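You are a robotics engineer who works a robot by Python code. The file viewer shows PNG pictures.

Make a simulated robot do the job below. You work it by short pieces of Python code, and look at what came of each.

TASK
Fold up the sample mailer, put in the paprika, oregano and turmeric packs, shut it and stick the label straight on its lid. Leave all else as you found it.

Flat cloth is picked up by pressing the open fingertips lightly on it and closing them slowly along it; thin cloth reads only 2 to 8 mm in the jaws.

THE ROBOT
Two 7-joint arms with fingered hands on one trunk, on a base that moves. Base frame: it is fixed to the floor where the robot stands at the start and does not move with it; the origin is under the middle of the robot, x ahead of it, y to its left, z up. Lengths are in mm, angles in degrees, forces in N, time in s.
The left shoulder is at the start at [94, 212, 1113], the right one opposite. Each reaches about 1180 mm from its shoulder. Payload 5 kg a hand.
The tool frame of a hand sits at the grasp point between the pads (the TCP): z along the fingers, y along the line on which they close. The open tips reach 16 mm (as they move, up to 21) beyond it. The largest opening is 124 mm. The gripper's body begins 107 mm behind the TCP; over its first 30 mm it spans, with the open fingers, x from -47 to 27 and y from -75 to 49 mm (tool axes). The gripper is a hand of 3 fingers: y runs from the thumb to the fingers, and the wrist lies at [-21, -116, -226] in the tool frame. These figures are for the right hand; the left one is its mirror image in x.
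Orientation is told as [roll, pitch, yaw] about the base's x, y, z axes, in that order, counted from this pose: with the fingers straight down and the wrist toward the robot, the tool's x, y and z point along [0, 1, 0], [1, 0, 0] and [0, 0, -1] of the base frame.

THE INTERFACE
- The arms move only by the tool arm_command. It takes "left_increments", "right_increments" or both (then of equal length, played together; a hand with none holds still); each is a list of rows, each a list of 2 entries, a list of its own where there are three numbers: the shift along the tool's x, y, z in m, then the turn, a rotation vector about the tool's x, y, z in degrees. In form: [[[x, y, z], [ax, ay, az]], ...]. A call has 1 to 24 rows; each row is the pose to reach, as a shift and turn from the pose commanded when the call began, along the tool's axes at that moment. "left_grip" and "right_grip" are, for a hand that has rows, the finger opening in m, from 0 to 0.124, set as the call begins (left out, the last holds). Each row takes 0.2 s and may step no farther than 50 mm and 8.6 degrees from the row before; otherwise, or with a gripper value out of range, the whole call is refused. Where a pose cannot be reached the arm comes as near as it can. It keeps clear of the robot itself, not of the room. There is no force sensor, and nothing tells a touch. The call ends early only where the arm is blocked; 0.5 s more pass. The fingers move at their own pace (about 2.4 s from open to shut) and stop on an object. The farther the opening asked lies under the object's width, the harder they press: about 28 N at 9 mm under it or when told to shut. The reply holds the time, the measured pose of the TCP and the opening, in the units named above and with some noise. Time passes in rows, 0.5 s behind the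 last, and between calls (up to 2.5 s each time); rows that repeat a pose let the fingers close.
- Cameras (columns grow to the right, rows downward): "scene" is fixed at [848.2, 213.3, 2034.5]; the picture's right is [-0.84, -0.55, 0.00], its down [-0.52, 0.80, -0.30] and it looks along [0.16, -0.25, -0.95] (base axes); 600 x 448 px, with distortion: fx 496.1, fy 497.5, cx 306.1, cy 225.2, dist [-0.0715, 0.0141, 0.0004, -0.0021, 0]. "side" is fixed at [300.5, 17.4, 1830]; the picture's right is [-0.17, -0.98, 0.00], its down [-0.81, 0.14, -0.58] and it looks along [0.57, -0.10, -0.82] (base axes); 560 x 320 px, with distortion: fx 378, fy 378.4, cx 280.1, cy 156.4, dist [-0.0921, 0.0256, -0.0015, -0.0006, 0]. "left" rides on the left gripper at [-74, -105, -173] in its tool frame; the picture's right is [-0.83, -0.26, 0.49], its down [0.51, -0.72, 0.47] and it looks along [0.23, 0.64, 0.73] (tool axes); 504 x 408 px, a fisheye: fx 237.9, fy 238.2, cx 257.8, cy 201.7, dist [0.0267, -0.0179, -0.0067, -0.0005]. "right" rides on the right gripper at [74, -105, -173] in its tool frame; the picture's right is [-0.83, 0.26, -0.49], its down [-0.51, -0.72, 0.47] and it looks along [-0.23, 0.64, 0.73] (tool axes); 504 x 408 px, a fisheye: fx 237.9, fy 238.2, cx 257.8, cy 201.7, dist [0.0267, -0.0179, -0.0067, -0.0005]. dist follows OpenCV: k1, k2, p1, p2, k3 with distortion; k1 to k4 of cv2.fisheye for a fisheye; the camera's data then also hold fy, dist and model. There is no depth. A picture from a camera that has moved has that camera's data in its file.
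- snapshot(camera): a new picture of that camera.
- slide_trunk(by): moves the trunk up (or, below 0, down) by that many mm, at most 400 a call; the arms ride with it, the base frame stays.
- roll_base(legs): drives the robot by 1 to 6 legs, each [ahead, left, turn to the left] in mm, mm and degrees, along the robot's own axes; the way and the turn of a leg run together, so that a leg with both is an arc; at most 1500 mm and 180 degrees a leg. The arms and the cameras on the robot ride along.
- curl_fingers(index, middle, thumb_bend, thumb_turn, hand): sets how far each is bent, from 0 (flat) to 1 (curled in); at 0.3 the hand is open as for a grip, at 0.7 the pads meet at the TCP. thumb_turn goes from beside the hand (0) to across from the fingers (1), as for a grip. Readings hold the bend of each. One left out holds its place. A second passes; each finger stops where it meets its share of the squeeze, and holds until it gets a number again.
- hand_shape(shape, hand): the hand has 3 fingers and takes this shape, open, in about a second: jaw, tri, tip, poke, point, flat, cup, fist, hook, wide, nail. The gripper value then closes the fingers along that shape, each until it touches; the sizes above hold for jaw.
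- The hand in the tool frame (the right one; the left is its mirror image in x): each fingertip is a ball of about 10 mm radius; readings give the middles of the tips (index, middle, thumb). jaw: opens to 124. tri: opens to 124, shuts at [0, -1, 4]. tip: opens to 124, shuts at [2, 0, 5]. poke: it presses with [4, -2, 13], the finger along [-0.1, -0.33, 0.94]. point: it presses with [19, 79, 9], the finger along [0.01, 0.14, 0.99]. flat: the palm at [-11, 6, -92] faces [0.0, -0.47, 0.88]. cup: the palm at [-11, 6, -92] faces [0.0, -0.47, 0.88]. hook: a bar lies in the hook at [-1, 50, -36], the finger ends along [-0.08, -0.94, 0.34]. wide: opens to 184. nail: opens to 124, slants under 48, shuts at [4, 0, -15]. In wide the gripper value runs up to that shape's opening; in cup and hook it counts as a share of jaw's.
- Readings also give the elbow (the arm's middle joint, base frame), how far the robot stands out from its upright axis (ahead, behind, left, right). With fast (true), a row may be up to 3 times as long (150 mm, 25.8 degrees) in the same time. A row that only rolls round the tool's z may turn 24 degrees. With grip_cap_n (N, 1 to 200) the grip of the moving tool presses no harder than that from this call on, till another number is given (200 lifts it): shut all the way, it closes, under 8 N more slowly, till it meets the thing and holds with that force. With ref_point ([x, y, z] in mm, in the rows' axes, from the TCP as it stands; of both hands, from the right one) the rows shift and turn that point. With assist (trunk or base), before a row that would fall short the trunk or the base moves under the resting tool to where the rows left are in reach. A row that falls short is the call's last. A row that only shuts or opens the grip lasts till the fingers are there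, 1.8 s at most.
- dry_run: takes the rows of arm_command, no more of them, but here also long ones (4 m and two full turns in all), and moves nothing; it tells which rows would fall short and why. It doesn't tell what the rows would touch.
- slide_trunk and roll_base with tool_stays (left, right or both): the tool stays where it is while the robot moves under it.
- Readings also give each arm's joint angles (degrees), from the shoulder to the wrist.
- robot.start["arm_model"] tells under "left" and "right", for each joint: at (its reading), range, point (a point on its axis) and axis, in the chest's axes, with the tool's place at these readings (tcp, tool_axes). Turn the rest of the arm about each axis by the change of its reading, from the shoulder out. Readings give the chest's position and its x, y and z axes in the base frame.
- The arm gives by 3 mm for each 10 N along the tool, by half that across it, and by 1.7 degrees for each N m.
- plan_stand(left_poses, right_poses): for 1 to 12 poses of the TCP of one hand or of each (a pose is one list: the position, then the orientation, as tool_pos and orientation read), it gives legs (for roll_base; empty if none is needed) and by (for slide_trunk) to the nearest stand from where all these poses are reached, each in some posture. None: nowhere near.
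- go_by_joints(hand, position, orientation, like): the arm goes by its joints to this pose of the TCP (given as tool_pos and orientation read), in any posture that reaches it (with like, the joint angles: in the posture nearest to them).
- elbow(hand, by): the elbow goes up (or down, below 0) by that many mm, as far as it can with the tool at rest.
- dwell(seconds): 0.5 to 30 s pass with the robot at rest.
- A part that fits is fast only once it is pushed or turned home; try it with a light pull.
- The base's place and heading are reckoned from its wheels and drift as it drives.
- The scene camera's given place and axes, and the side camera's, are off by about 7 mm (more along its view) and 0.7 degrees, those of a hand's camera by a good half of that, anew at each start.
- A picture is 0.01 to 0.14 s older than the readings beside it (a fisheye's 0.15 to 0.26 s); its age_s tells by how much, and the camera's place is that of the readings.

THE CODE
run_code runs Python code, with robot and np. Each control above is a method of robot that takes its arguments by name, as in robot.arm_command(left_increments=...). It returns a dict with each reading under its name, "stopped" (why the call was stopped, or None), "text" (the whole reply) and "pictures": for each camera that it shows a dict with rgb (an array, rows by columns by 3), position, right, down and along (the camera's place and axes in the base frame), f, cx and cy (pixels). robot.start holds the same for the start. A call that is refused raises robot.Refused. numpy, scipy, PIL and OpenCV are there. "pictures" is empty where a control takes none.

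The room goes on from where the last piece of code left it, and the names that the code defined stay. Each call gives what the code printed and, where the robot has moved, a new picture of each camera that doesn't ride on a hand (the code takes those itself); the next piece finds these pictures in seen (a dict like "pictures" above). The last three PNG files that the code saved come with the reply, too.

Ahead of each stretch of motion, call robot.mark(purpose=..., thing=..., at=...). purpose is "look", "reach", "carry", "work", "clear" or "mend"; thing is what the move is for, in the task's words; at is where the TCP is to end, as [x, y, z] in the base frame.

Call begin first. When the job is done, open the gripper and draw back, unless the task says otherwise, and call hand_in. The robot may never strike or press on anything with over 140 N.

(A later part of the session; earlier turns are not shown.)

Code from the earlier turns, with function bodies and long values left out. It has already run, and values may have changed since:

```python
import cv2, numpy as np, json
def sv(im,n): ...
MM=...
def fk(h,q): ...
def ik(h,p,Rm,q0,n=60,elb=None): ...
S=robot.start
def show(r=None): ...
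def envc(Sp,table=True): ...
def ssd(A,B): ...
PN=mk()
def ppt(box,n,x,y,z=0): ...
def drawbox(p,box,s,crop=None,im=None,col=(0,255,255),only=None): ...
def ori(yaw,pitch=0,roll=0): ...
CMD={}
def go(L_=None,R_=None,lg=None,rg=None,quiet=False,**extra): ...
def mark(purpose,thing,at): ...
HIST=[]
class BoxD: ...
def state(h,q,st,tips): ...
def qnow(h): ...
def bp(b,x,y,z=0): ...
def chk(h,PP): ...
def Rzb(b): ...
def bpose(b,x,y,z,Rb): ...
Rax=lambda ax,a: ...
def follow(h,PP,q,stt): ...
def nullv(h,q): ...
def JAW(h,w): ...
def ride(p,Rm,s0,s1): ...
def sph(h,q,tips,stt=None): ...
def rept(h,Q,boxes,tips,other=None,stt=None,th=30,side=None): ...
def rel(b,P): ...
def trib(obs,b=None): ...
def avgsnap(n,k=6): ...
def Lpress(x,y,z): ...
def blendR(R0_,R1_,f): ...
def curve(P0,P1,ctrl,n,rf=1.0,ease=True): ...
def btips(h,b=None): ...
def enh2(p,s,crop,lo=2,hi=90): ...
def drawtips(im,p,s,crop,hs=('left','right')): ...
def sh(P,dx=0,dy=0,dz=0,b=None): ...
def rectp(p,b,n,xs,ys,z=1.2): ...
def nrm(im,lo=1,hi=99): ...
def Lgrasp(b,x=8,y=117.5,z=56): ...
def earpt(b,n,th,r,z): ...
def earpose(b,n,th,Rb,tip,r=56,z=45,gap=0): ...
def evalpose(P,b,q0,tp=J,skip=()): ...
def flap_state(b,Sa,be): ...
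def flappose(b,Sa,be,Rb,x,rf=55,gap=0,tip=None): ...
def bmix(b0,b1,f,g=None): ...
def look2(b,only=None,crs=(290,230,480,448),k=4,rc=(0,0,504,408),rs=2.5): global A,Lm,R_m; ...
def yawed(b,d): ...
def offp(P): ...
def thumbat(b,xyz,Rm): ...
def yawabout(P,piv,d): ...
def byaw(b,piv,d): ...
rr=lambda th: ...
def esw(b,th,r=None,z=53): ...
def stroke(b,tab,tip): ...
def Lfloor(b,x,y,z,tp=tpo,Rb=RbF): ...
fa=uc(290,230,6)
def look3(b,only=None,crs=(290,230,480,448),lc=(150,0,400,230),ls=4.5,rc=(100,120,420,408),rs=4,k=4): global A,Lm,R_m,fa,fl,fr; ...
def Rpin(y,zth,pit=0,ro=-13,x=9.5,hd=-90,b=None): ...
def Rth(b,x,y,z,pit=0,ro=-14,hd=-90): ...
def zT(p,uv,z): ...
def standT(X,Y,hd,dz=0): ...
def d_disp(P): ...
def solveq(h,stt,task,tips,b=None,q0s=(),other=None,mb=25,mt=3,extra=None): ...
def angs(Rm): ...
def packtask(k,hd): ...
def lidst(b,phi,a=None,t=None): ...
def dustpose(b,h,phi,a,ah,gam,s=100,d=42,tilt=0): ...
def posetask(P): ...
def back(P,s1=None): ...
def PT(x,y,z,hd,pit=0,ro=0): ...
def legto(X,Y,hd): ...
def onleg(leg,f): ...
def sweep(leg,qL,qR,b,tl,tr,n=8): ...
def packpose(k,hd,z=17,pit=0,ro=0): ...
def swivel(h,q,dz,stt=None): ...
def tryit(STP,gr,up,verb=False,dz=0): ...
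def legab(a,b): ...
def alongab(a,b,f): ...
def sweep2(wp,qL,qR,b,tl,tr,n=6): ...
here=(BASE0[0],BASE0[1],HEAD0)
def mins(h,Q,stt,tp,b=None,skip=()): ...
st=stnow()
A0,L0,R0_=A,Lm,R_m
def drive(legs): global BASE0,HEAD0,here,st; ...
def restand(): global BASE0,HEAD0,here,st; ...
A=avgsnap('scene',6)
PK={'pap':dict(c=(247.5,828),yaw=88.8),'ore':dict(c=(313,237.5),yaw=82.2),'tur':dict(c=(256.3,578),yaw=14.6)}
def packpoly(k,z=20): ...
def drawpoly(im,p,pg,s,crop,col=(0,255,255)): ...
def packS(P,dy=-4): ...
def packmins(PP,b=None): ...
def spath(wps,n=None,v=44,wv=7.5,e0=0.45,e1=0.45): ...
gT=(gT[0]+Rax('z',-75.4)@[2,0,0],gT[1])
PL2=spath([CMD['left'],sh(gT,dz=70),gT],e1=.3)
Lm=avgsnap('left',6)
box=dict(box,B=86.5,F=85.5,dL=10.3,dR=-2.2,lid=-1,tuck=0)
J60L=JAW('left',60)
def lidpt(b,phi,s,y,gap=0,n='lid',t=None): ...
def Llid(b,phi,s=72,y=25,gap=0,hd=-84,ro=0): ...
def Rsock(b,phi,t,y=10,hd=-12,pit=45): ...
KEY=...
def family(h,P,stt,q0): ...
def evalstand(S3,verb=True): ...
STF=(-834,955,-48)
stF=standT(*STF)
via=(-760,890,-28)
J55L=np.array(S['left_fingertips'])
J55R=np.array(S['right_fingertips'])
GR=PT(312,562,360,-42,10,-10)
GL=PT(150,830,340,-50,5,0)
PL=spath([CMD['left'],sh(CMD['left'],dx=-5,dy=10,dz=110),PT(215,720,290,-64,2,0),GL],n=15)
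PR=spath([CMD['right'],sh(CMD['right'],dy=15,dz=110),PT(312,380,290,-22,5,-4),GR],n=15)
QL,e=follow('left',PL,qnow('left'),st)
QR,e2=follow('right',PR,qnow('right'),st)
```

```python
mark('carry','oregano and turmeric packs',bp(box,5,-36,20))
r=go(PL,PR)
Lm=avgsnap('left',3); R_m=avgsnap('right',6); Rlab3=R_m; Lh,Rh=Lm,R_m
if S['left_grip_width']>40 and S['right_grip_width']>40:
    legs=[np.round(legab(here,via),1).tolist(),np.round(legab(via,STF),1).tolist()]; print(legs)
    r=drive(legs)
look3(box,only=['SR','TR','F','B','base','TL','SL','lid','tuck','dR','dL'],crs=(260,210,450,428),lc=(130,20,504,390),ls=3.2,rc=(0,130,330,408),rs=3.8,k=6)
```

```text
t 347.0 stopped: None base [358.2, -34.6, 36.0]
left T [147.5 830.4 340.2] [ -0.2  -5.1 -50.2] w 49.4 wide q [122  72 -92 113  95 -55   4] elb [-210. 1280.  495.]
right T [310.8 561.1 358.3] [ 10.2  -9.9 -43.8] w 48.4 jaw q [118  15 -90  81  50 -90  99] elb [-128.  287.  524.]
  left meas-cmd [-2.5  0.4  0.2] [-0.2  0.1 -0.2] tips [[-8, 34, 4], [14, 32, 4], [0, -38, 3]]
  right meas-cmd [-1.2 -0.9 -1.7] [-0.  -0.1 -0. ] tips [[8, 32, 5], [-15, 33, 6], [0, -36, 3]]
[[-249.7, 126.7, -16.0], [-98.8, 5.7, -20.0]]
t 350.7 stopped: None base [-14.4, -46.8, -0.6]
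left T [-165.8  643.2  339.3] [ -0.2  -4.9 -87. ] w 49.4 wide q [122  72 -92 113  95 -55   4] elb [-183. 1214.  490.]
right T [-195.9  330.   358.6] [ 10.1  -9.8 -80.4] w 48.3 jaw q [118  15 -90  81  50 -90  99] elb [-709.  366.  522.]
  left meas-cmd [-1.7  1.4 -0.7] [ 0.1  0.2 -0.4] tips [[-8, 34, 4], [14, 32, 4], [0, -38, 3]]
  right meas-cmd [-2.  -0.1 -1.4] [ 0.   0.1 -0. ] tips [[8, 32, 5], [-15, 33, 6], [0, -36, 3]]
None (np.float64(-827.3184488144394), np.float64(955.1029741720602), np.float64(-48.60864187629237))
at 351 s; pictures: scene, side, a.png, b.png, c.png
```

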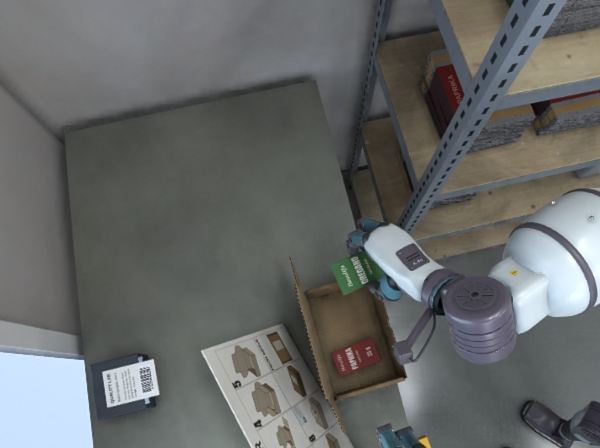

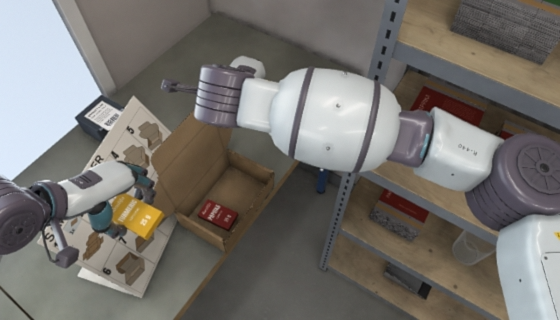

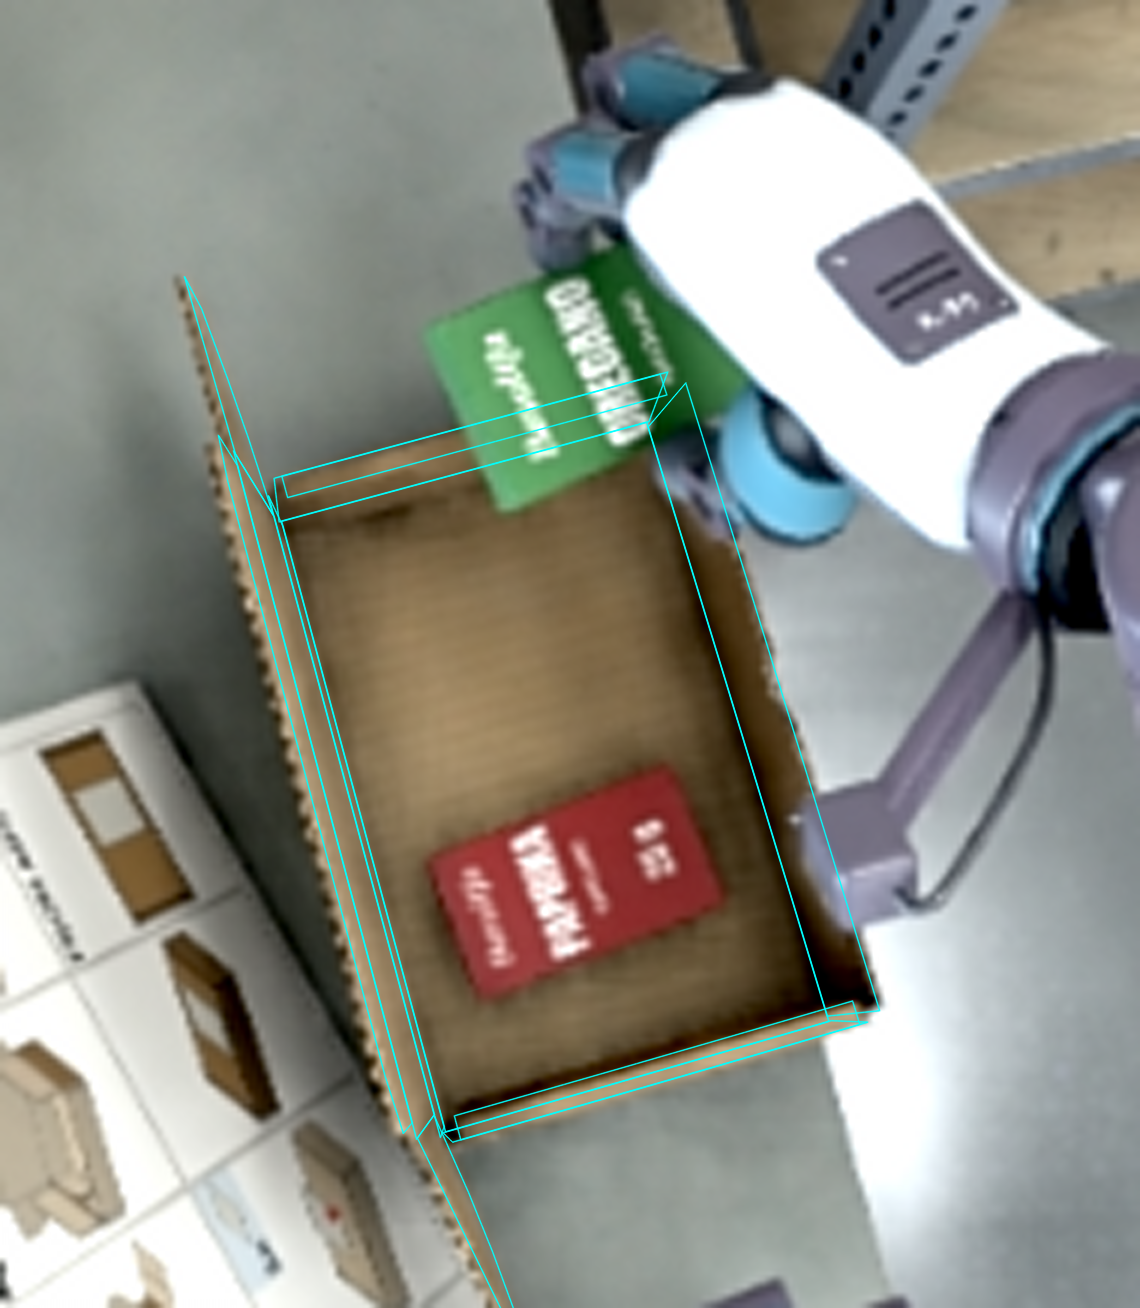

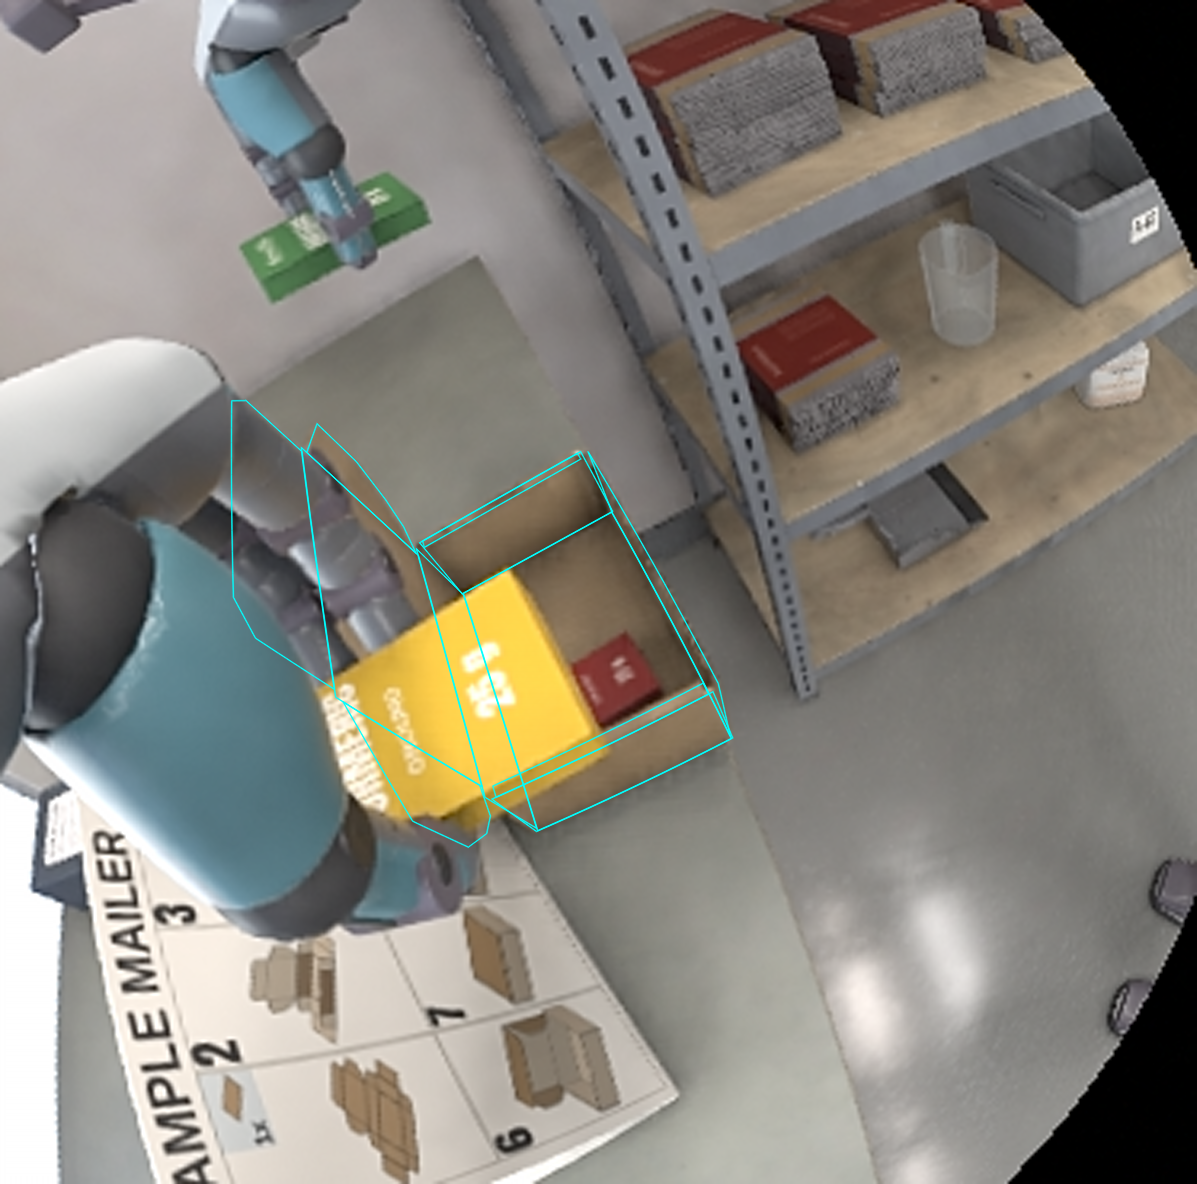

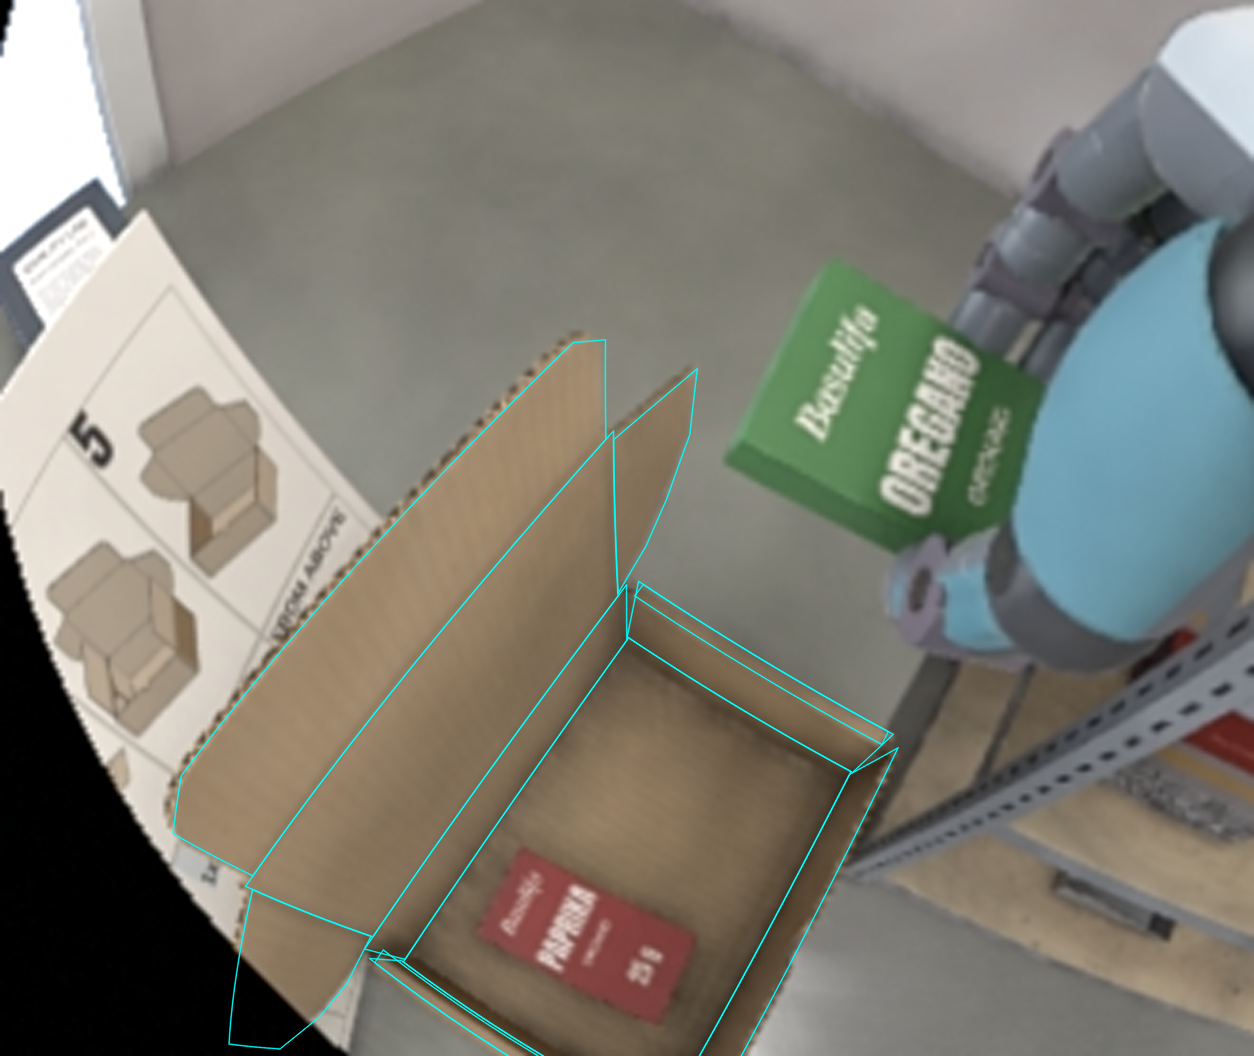

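```python
pc=np.array([rel(box,(zT(A,fa(*uv),22)[0],np.eye(3)))[0] for uv in [(430,857),(668,766),(725,901),(485,1000)]]); print(pc.round(1),pc.mean(0))
oL=sph('left',qnow('left'),J55L); oL=np.r_[oL,packS(CMD['left'])]
plR=bpose(box,5,-35,22,ori(-84,4,-7))
PR=spath([CMD['right'],bpose(box,-14,-50,190,ori(-82,4,-11)),bpose(box,-2,-35,85,ori(-84,4,-9)),plR],e1=.3); print(len(PR),chk('right',PR))
Q,e=follow('right',PR,qnow('right'),st); print(e); rept('right',Q,box,J55R,other=oL,th=25); print(packmins(PR)); rept('right',Q[-1:],box,JAW('right',63),th=25)
```

```text
[[ 55.1  22.1  22. ]
 [-42.   13.5  22. ]
 [-48.2  67.2  22. ]
 [ 49.3  77.9  22. ]] [ 3.54437573 45.17791223 22.        ]
10 (41, np.float64(1.5))
0.191111318730208
0 [-20, -82, 342] [117, 15, -90, 81, 49, -90, 100]  | 
1 [-20, -74, 309] [115, 15, -91, 82, 49, -89, 102]  | 
2 [-18, -65, 268] [112, 14, -92, 82, 48, -89, 105] oth:79 | 
3 [-16, -57, 228] [110, 14, -93, 82, 47, -87, 107] oth:64 | 
4 [-14, -50, 187] [107, 13, -93, 81, 46, -86, 109] oth:57 | 
5 [-10, -42, 147] [105, 11, -95, 79, 44, -85, 110] oth:48 | 
6 [-5, -36, 106] [102, 10, -97, 77, 42, -84, 112] oth:50 | 
7 [0, -35, 65] [100, 8, -98, 73, 41, -83, 112] oth:57 | TR:20#17 IR:20#17
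8 [4, -35, 34] [98, 6, -99, 70, 40, -81, 112] table:19 oth:71 | base:17#26 lid:24#6 eFR:12#16 eBR:16#10 SR:17#16 TR:10#16 IR:9#16
9 [5, -35, 22] [98, 5, -100, 68, 40, -81, 112] table:7 oth:78 | base:5#26 lid:20#6 dL:23#6 eFR:12#16 eBR:15#10 SR:17#16 TR:15#16 IR:8#16
[[262, 243, 220, 197, 173, 148, 121, 96, 80, 75], [76, 64, 59, 54, 48, 41, 27, 26, 20, 18], [484, 466, 446, 428, 413, 401, 390, 384, 381, 380]]
0 [5, -35, 22] [98, 5, -100, 68, 40, -81, 112] table:6 | base:4#26 lid:20#6 dL:23#6 eFR:7#16 eBR:10#10 SR:12#16 TR:9#16 IR:4#16
at 351 s; pictures: none, as the robot has not moved
```

```python
plR=bpose(box,6,-36,24,ori(-84,4,-7))
PR=spath([CMD['right'],bpose(box,-14,-50,190,ori(-82,4,-11)),bpose(box,-2,-35,85,ori(-84,4,-9)),plR],e1=.3)
mark('carry','oregano pack',plR[0])
r=go(None,PR)
r=go(None,[plR],rg=63)
look3(None,crs=(260,210,450,428),lc=(130,20,504,390),ls=3.2,rc=(100,130,400,408),rs=3.8,k=3)
```

```text
t 353.3 stopped: None base [-14.4, -46.7, -0.6]
left T [-165.5  643.1  338.9] [ -0.3  -4.9 -87. ] w 49.6 wide q [122  72 -92 113  95 -55   4] elb [-183. 1214.  490.]
right T [-168.4  376.2   22.3] [  7.2  -4.  -84.2] w 48.2 jaw q [ 98   6 -99  68  40 -80 111] elb [-653.  419.  344.]
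  left meas-cmd [-1.4  1.3 -1.1] [ 0.1  0.3 -0.4] tips [[-9, 32, 5], [15, 32, 4], [0, -39, 2]]
  right meas-cmd [-0.6 -4.3 -1.7] [-0.  -0.2 -0. ] tips [[8, 32, 5], [-15, 33, 6], [0, -36, 3]]
t 354.6 stopped: None base [-14.4, -46.7, -0.6]
left T [-165.4  642.9  339. ] [ -0.3  -4.9 -87. ] w 49.5 wide q [122  72 -92 113  95 -55   4] elb [-183. 1214.  490.]
right T [-168.7  376.4   22. ] [  7.2  -4.  -84.2] w 63.0 jaw q [ 98   6 -99  68  40 -80 112] elb [-652.  418.  347.]
  left meas-cmd [-1.3  1.1 -1. ] [ 0.1  0.3 -0.4] tips [[-8, 32, 4], [15, 32, 4], [0, -38, 3]]
  right meas-cmd [-0.9 -4.2 -2. ] [-0.  -0.2 -0. ] tips [[9, 42, 6], [-16, 42, 5], [0, -43, 4]]
at 355 s; pictures: scene, side, a.png, b.png, c.png
```

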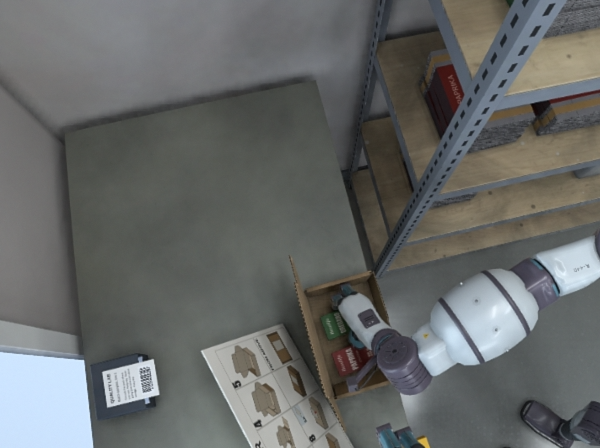

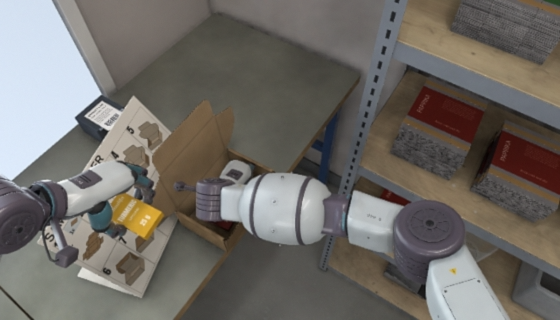

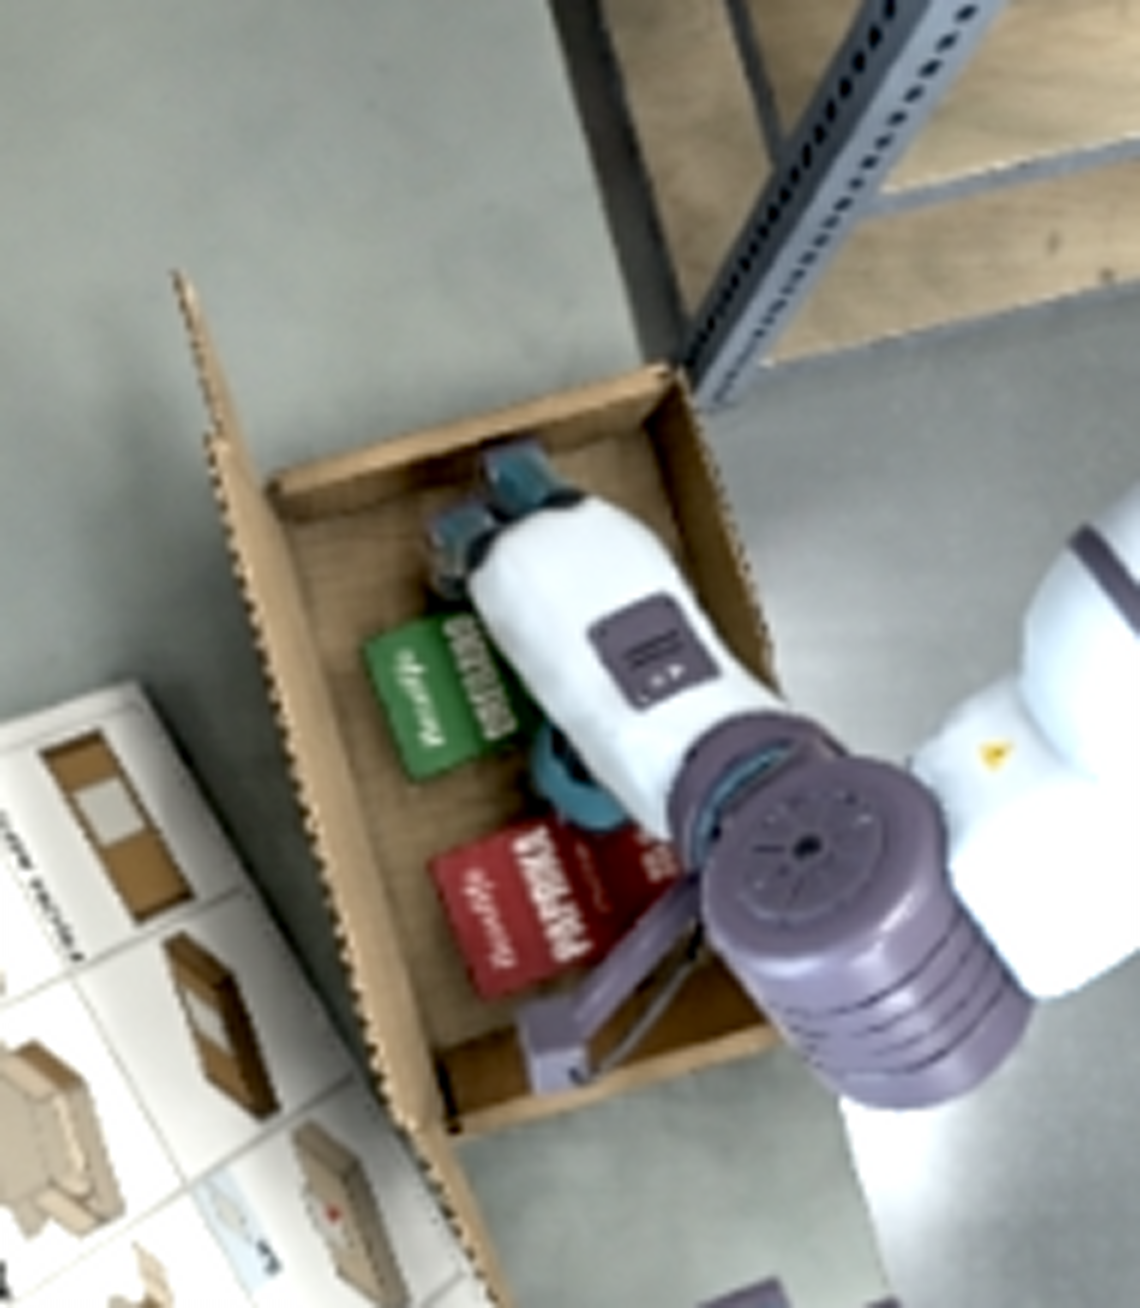

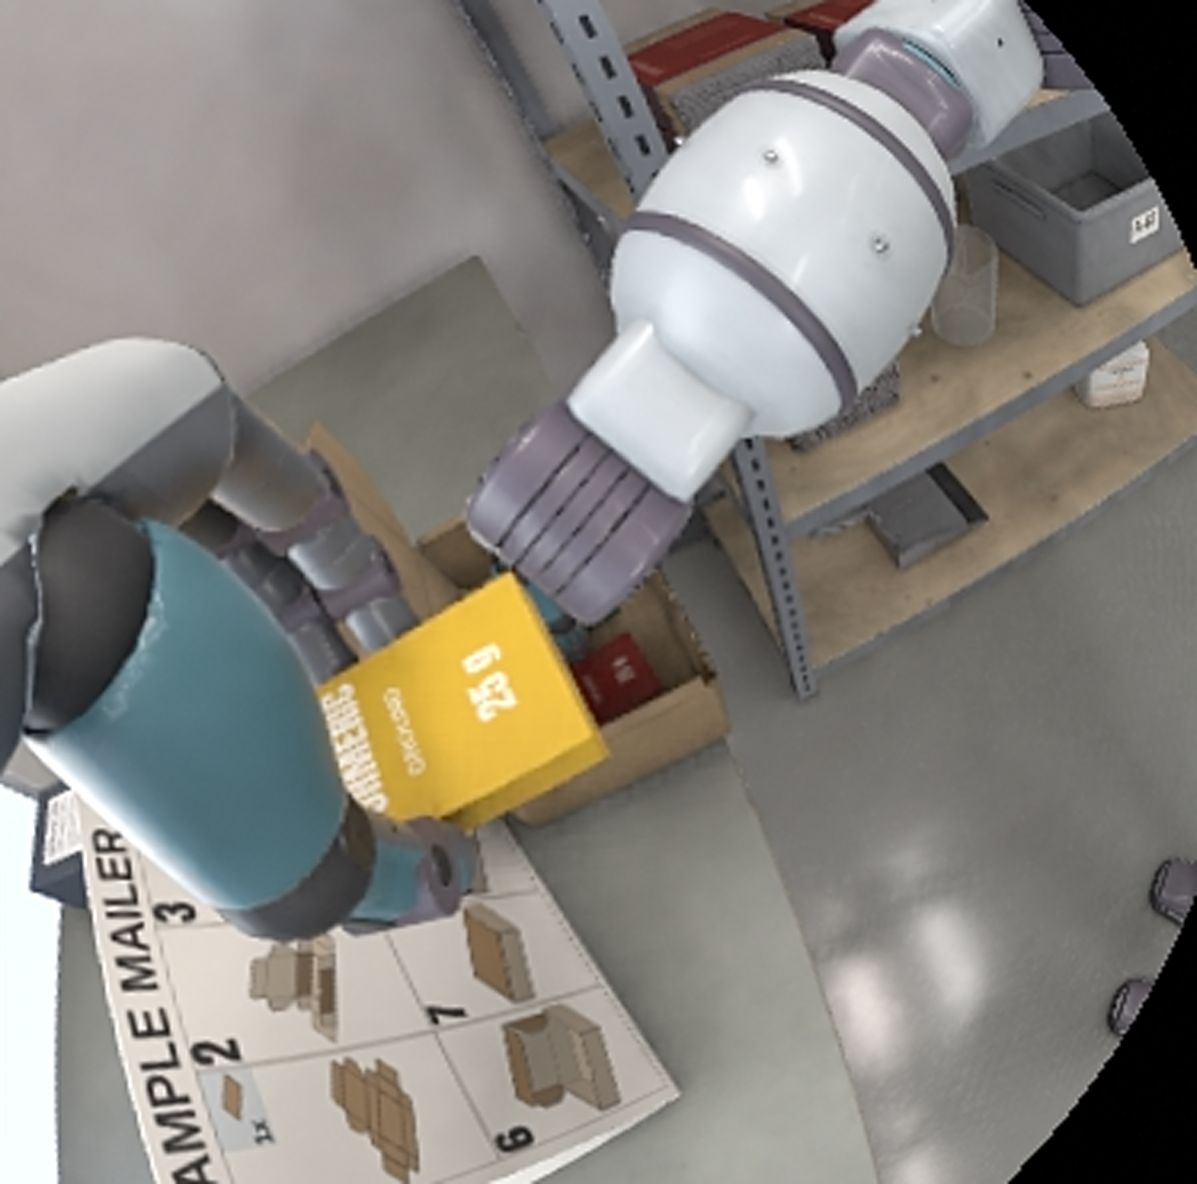

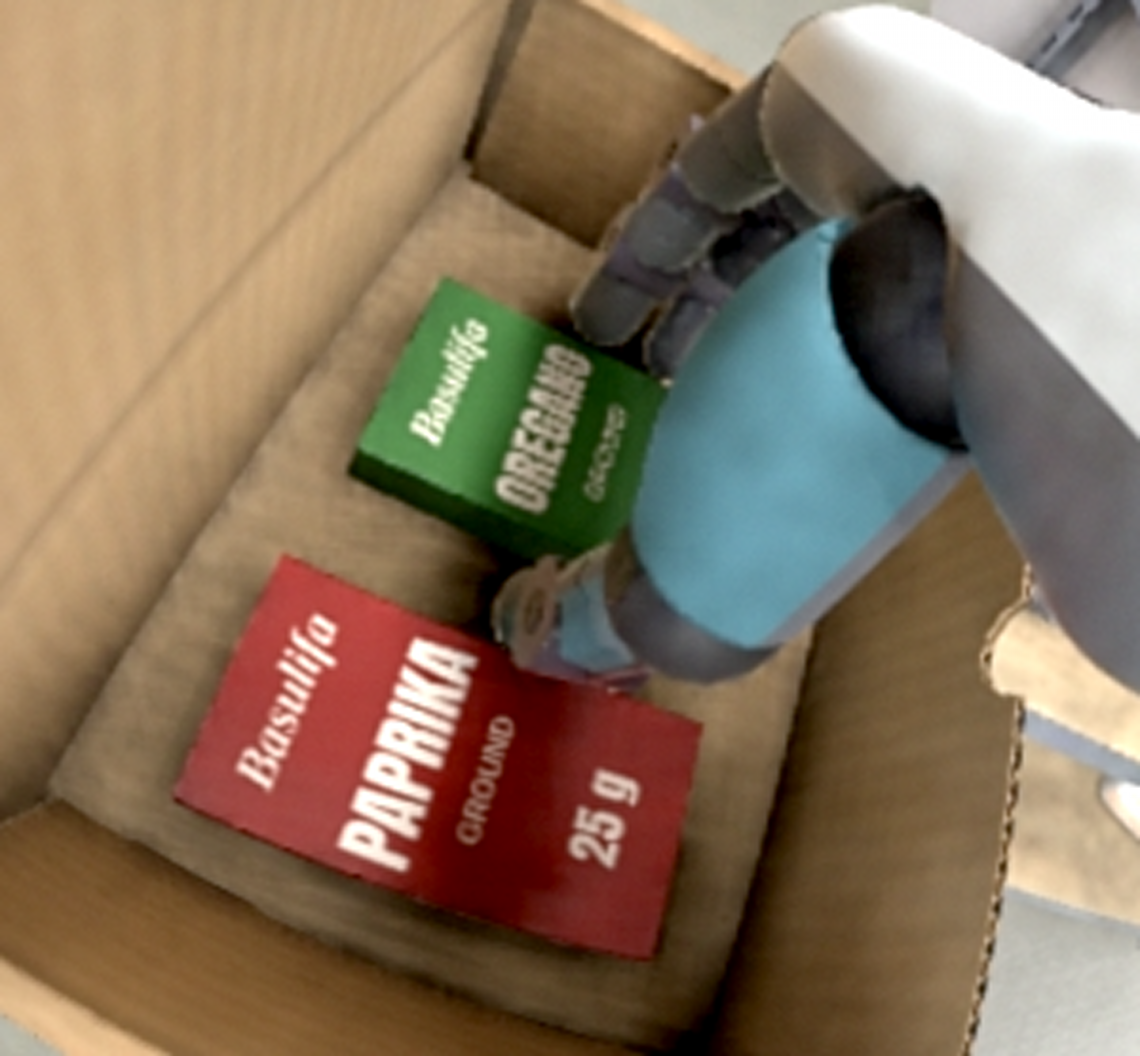

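```python
A=avgsnap('scene',8); R_m=avgsnap('right',6); Sd=avgsnap('side',6); Lm=avgsnap('left',6)
c_=(310,330,420,415); im=np.vstack([enh2(A0,9,c_,2,90)[150:],enh2(A,9,c_,2,90)[150:]]); sv(im,'a.png')
c_=(40,150,400,408); sv(drawbox(R_m,box,3.4,c_,im=enh2(R_m,3.4,c_,2,95),only=['base','SL','TL','IL','IR','F','B']),'b.png')
c_=(270,170,380,290); sv(drawbox(Lm,box,9,c_,im=enh2(Lm,9,c_,2,95),only=['base','SL','TL','F']),'c.png')
```

```text
at 355 s; pictures: a.png, b.png, c.png
```

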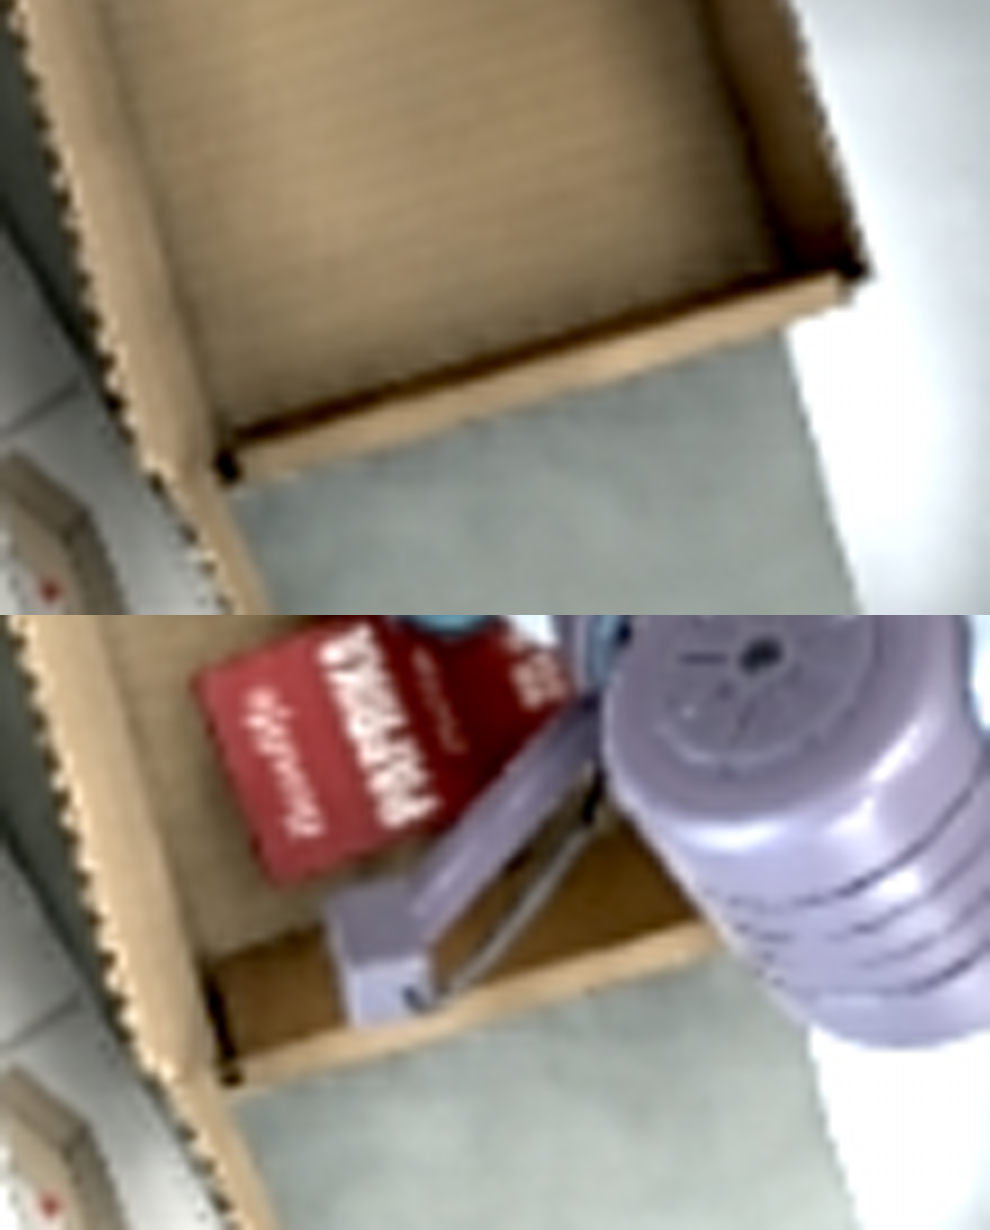

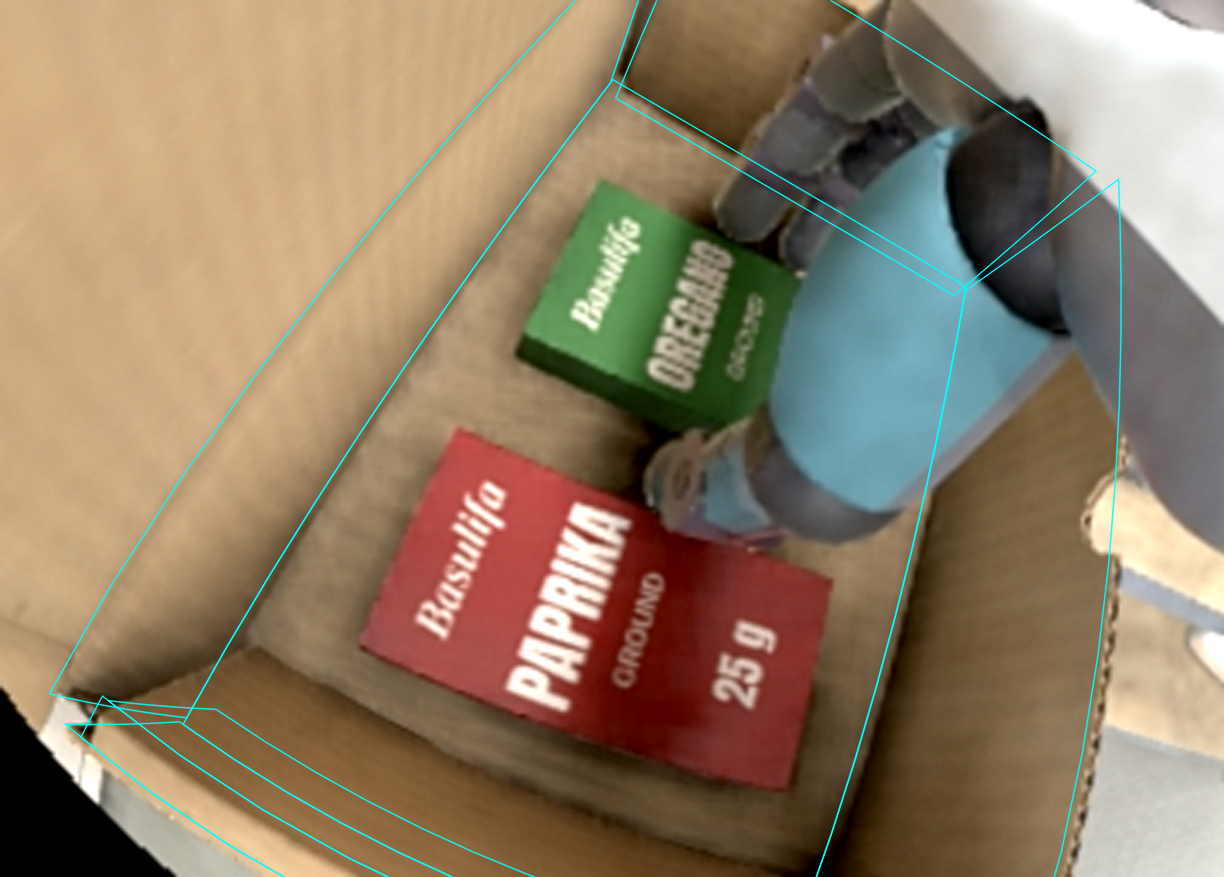

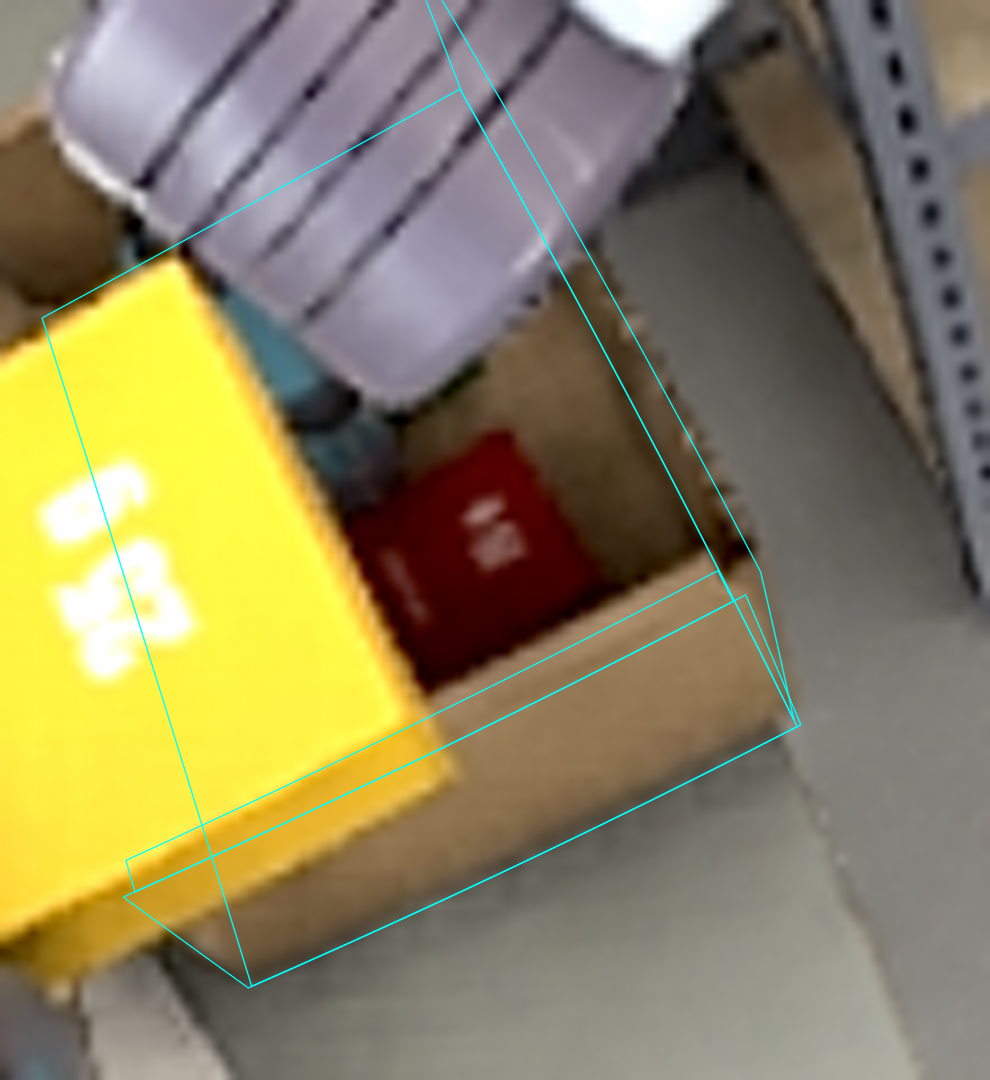

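```python
print(len(HIST),type(HIST[-1][2]), HIST[-1][2].keys() if isinstance(HIST[-1][2],dict) else HIST[-1][2])
from collections import OrderedDict
G=OrderedDict()
for h,p,l in HIST:
    G.setdefault((h,round(l['clock'],1) if isinstance(l,dict) else id(l)),[]).append(p)
print([(k[1],len(v)) for k,v in G.items() if k[0]=='left'])
```

```text
1167 <class 'dict'> dict_keys(['stopped', 'clock', 'left_tool_pos', 'left_orientation', 'left_grip_width', 'left_shape', 'left_bend', 'left_fingertips', 'left_joint angles', 'left_elbow', 'right_tool_pos', 'right_orientation', 'right_grip_width', 'right_shape', 'right_bend', 'right_fingertips', 'right_joint angles', 'right_elbow', "right joints allow a turn about the tool's z of", 'trunk travel left (down, up)', 'robot x, y, heading', 'stands out', 'chest position', 'chest axes'])
[(51.0, 1), (55.9, 1), (60.6, 1), (61.5, 1), (63.3, 1), (69.5, 1), (75.4, 1), (80.8, 1), (84.1, 1), (86.9, 1), (88.6, 1), (91.2, 1), (94.6, 1), (96.6, 1), (102.7, 2), (105.6, 1), (110.1, 1), (114.8, 3), (123.7, 1), (127.8, 1), (133.9, 1), (136.3, 1), (138.5, 1), (140.3, 1), (146.0, 1), (147.9, 1), (149.8, 2), (152.0, 1), (153.4, 1), (156.6, 1), (159.3, 1), (166.1, 2), (168.2, 1), (171.0, 1), (174.0, 1), (177.0, 1), (181.0, 1), (182.8, 2), (183.9, 1), (187.9, 1), (190.1, 1), (191.8, 1), (194.0, 1), (195.7, 1), (196.9, 1), (198.5, 1), (200.5, 1), (201.8, 1), (203.4, 1), (205.8, 1), (208.9, 1), (209.5, 1), (211.8, 7), (219.4, 5), (220.9, 14), (222.9, 6), (223.8, 6), (225.4, 18), (226.2, 10), (228.2, 10), (230.4, 10), (234.5, 4), (239.9, 4), (244.0, 4), (245.0, 4), (246.9, 4), (250.8, 4), (252.9, 4), (255.4, 4), (257.1, 4), (260.2, 4), (262.3, 4), (263.4, 4), (267.1, 4), (272.0, 8), (274.0, 4), (278.3, 4), (281.5, 4), (284.3, 4), (286.0, 4), (287.6, 4), (291.2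, 4), (292.7, 4), (294.6, 14), (295.9, 10), (297.2, 10), (298.5, 10), (299.8, 10), (300.9, 10), (304.1, 6), (308.0, 6), (315.9, 4), (319.6, 6), (322.6, 6), (326.5, 4), (331.8, 6), (335.1, 3), (339.8, 6), (343.5, 6), (347.0, 3), (350.7, 6), (354.6, 9)]
at 355 s; pictures: none, as the robot has not moved
```

```python
import inspect
print(box)
show()
```

```text
{'c': (-174, 416.5), 'yaw': 0.36654495709540397, 'B': 86.5, 'lid': -1, 'F': 85.5, 'dL': 10.3, 'eBL': 90, 'eFL': 90, 'z': 1.0, 'SL': 89.5, 'TL': 90, 'IL': 90, 'dR': -2.2, 'eFR': 90, 'eBR': 90, 'SR': 87, 'rx': 0, 'ry': 0, 'TR': 90, 'IR': 90, 'tuck': 0}
t 354.6 stopped: None base [-14.4, -46.7, -0.6]
left T [-165.4  642.9  339. ] [ -0.3  -4.9 -87. ] w 49.5 wide q [122  72 -92 113  95 -55   4] elb [-183. 1214.  490.]
right T [-168.7  376.4   22. ] [  7.2  -4.  -84.2] w 63.0 jaw q [ 98   6 -99  68  40 -80 112] elb [-652.  418.  347.]
at 355 s; pictures: none, as the robot has not moved
```

```python
look3(None,crs=(260,210,450,428),lc=(0,0,504,408),ls=2.5,rc=(0,0,504,408),rs=2.5)
print(PN)
```

```text
{'base': (None, None, None, [(-76, -120), (76, -120), (76, 120), (-76, 120)]), 'F': ('base', (-76, 0), (-1, 0), [(-76, -118), (-76, 118), (-154, 118), (-154, -118)]), 'B': ('base', (76, 0), (1, 0), [(76, -118), (76, 118), (154, 118), (154, -118)]), 'lid': ('B', (154, 0), (1, 0), [(154, -110), (154, 110), (302, 110), (302, -110)]), 'tuck': ('lid', (302, 0), (1, 0), [(302, -105), (302, 105), (360, 105), (374, 88), (374, -88), (360, -105)]), 'eFL': ('F', (0, 118), (0, 1), [(-79, 118), (-84, 188), (-136, 188), (-149, 165), (-152, 118)]), 'eBL': ('B', (0, 118), (0, 1), [(79, 118), (84, 188), (136, 188), (149, 165), (152, 118)]), 'SL': ('base', (0, 120), (0, 1), [(-77, 120), (77, 120), (77, 196.6), (-77, 196.6)]), 'TL': ('SL',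 (0, 196.6), (0, 1), [(-74, 196.6), (74, 196.6), (74, 205), (-74, 205)]), 'IL': ('TL', (0, 205), (0, 1), [(-73, 205), (73, 205), (71, 281), (-71, 281)]), 'dL': ('lid', (0, 110), (0, 1), [(157, 110), (165, 138), (185, 158), (220, 178), (272, 178), (296, 110)]), 'eFR': ('F', (0, -118), (0, -1), [(-79, -118), (-84, -188), (-136, -188), (-149, -165), (-152, -118)]), 'eBR': ('B', (0, -118), (0, -1), [(79, -118), (84, -188), (136, -188), (149, -165), (152, -118)]), 'SR': ('base', (0, -120), (0, -1), [(-77, -120), (77, -120), (77, -196.6), (-77, -196.6)]), 'TR': ('SR', (0, -196.6), (0, -1), [(-74, -196.6), (74, -196.6), (74, -205), (-74, -205)]), 'IR': ('TR', (0, -205), (0, -1), [(-73, -205), (73, -205), (71, -281), (-71, -281)]), 'dR': ('lid', (0, -110), (0, -1), [(157, -110), (165, -138), (185, -158), (220, -178), (272, -178), (296, -110)])}
at 355 s; pictures: a.png, b.png, c.png
```

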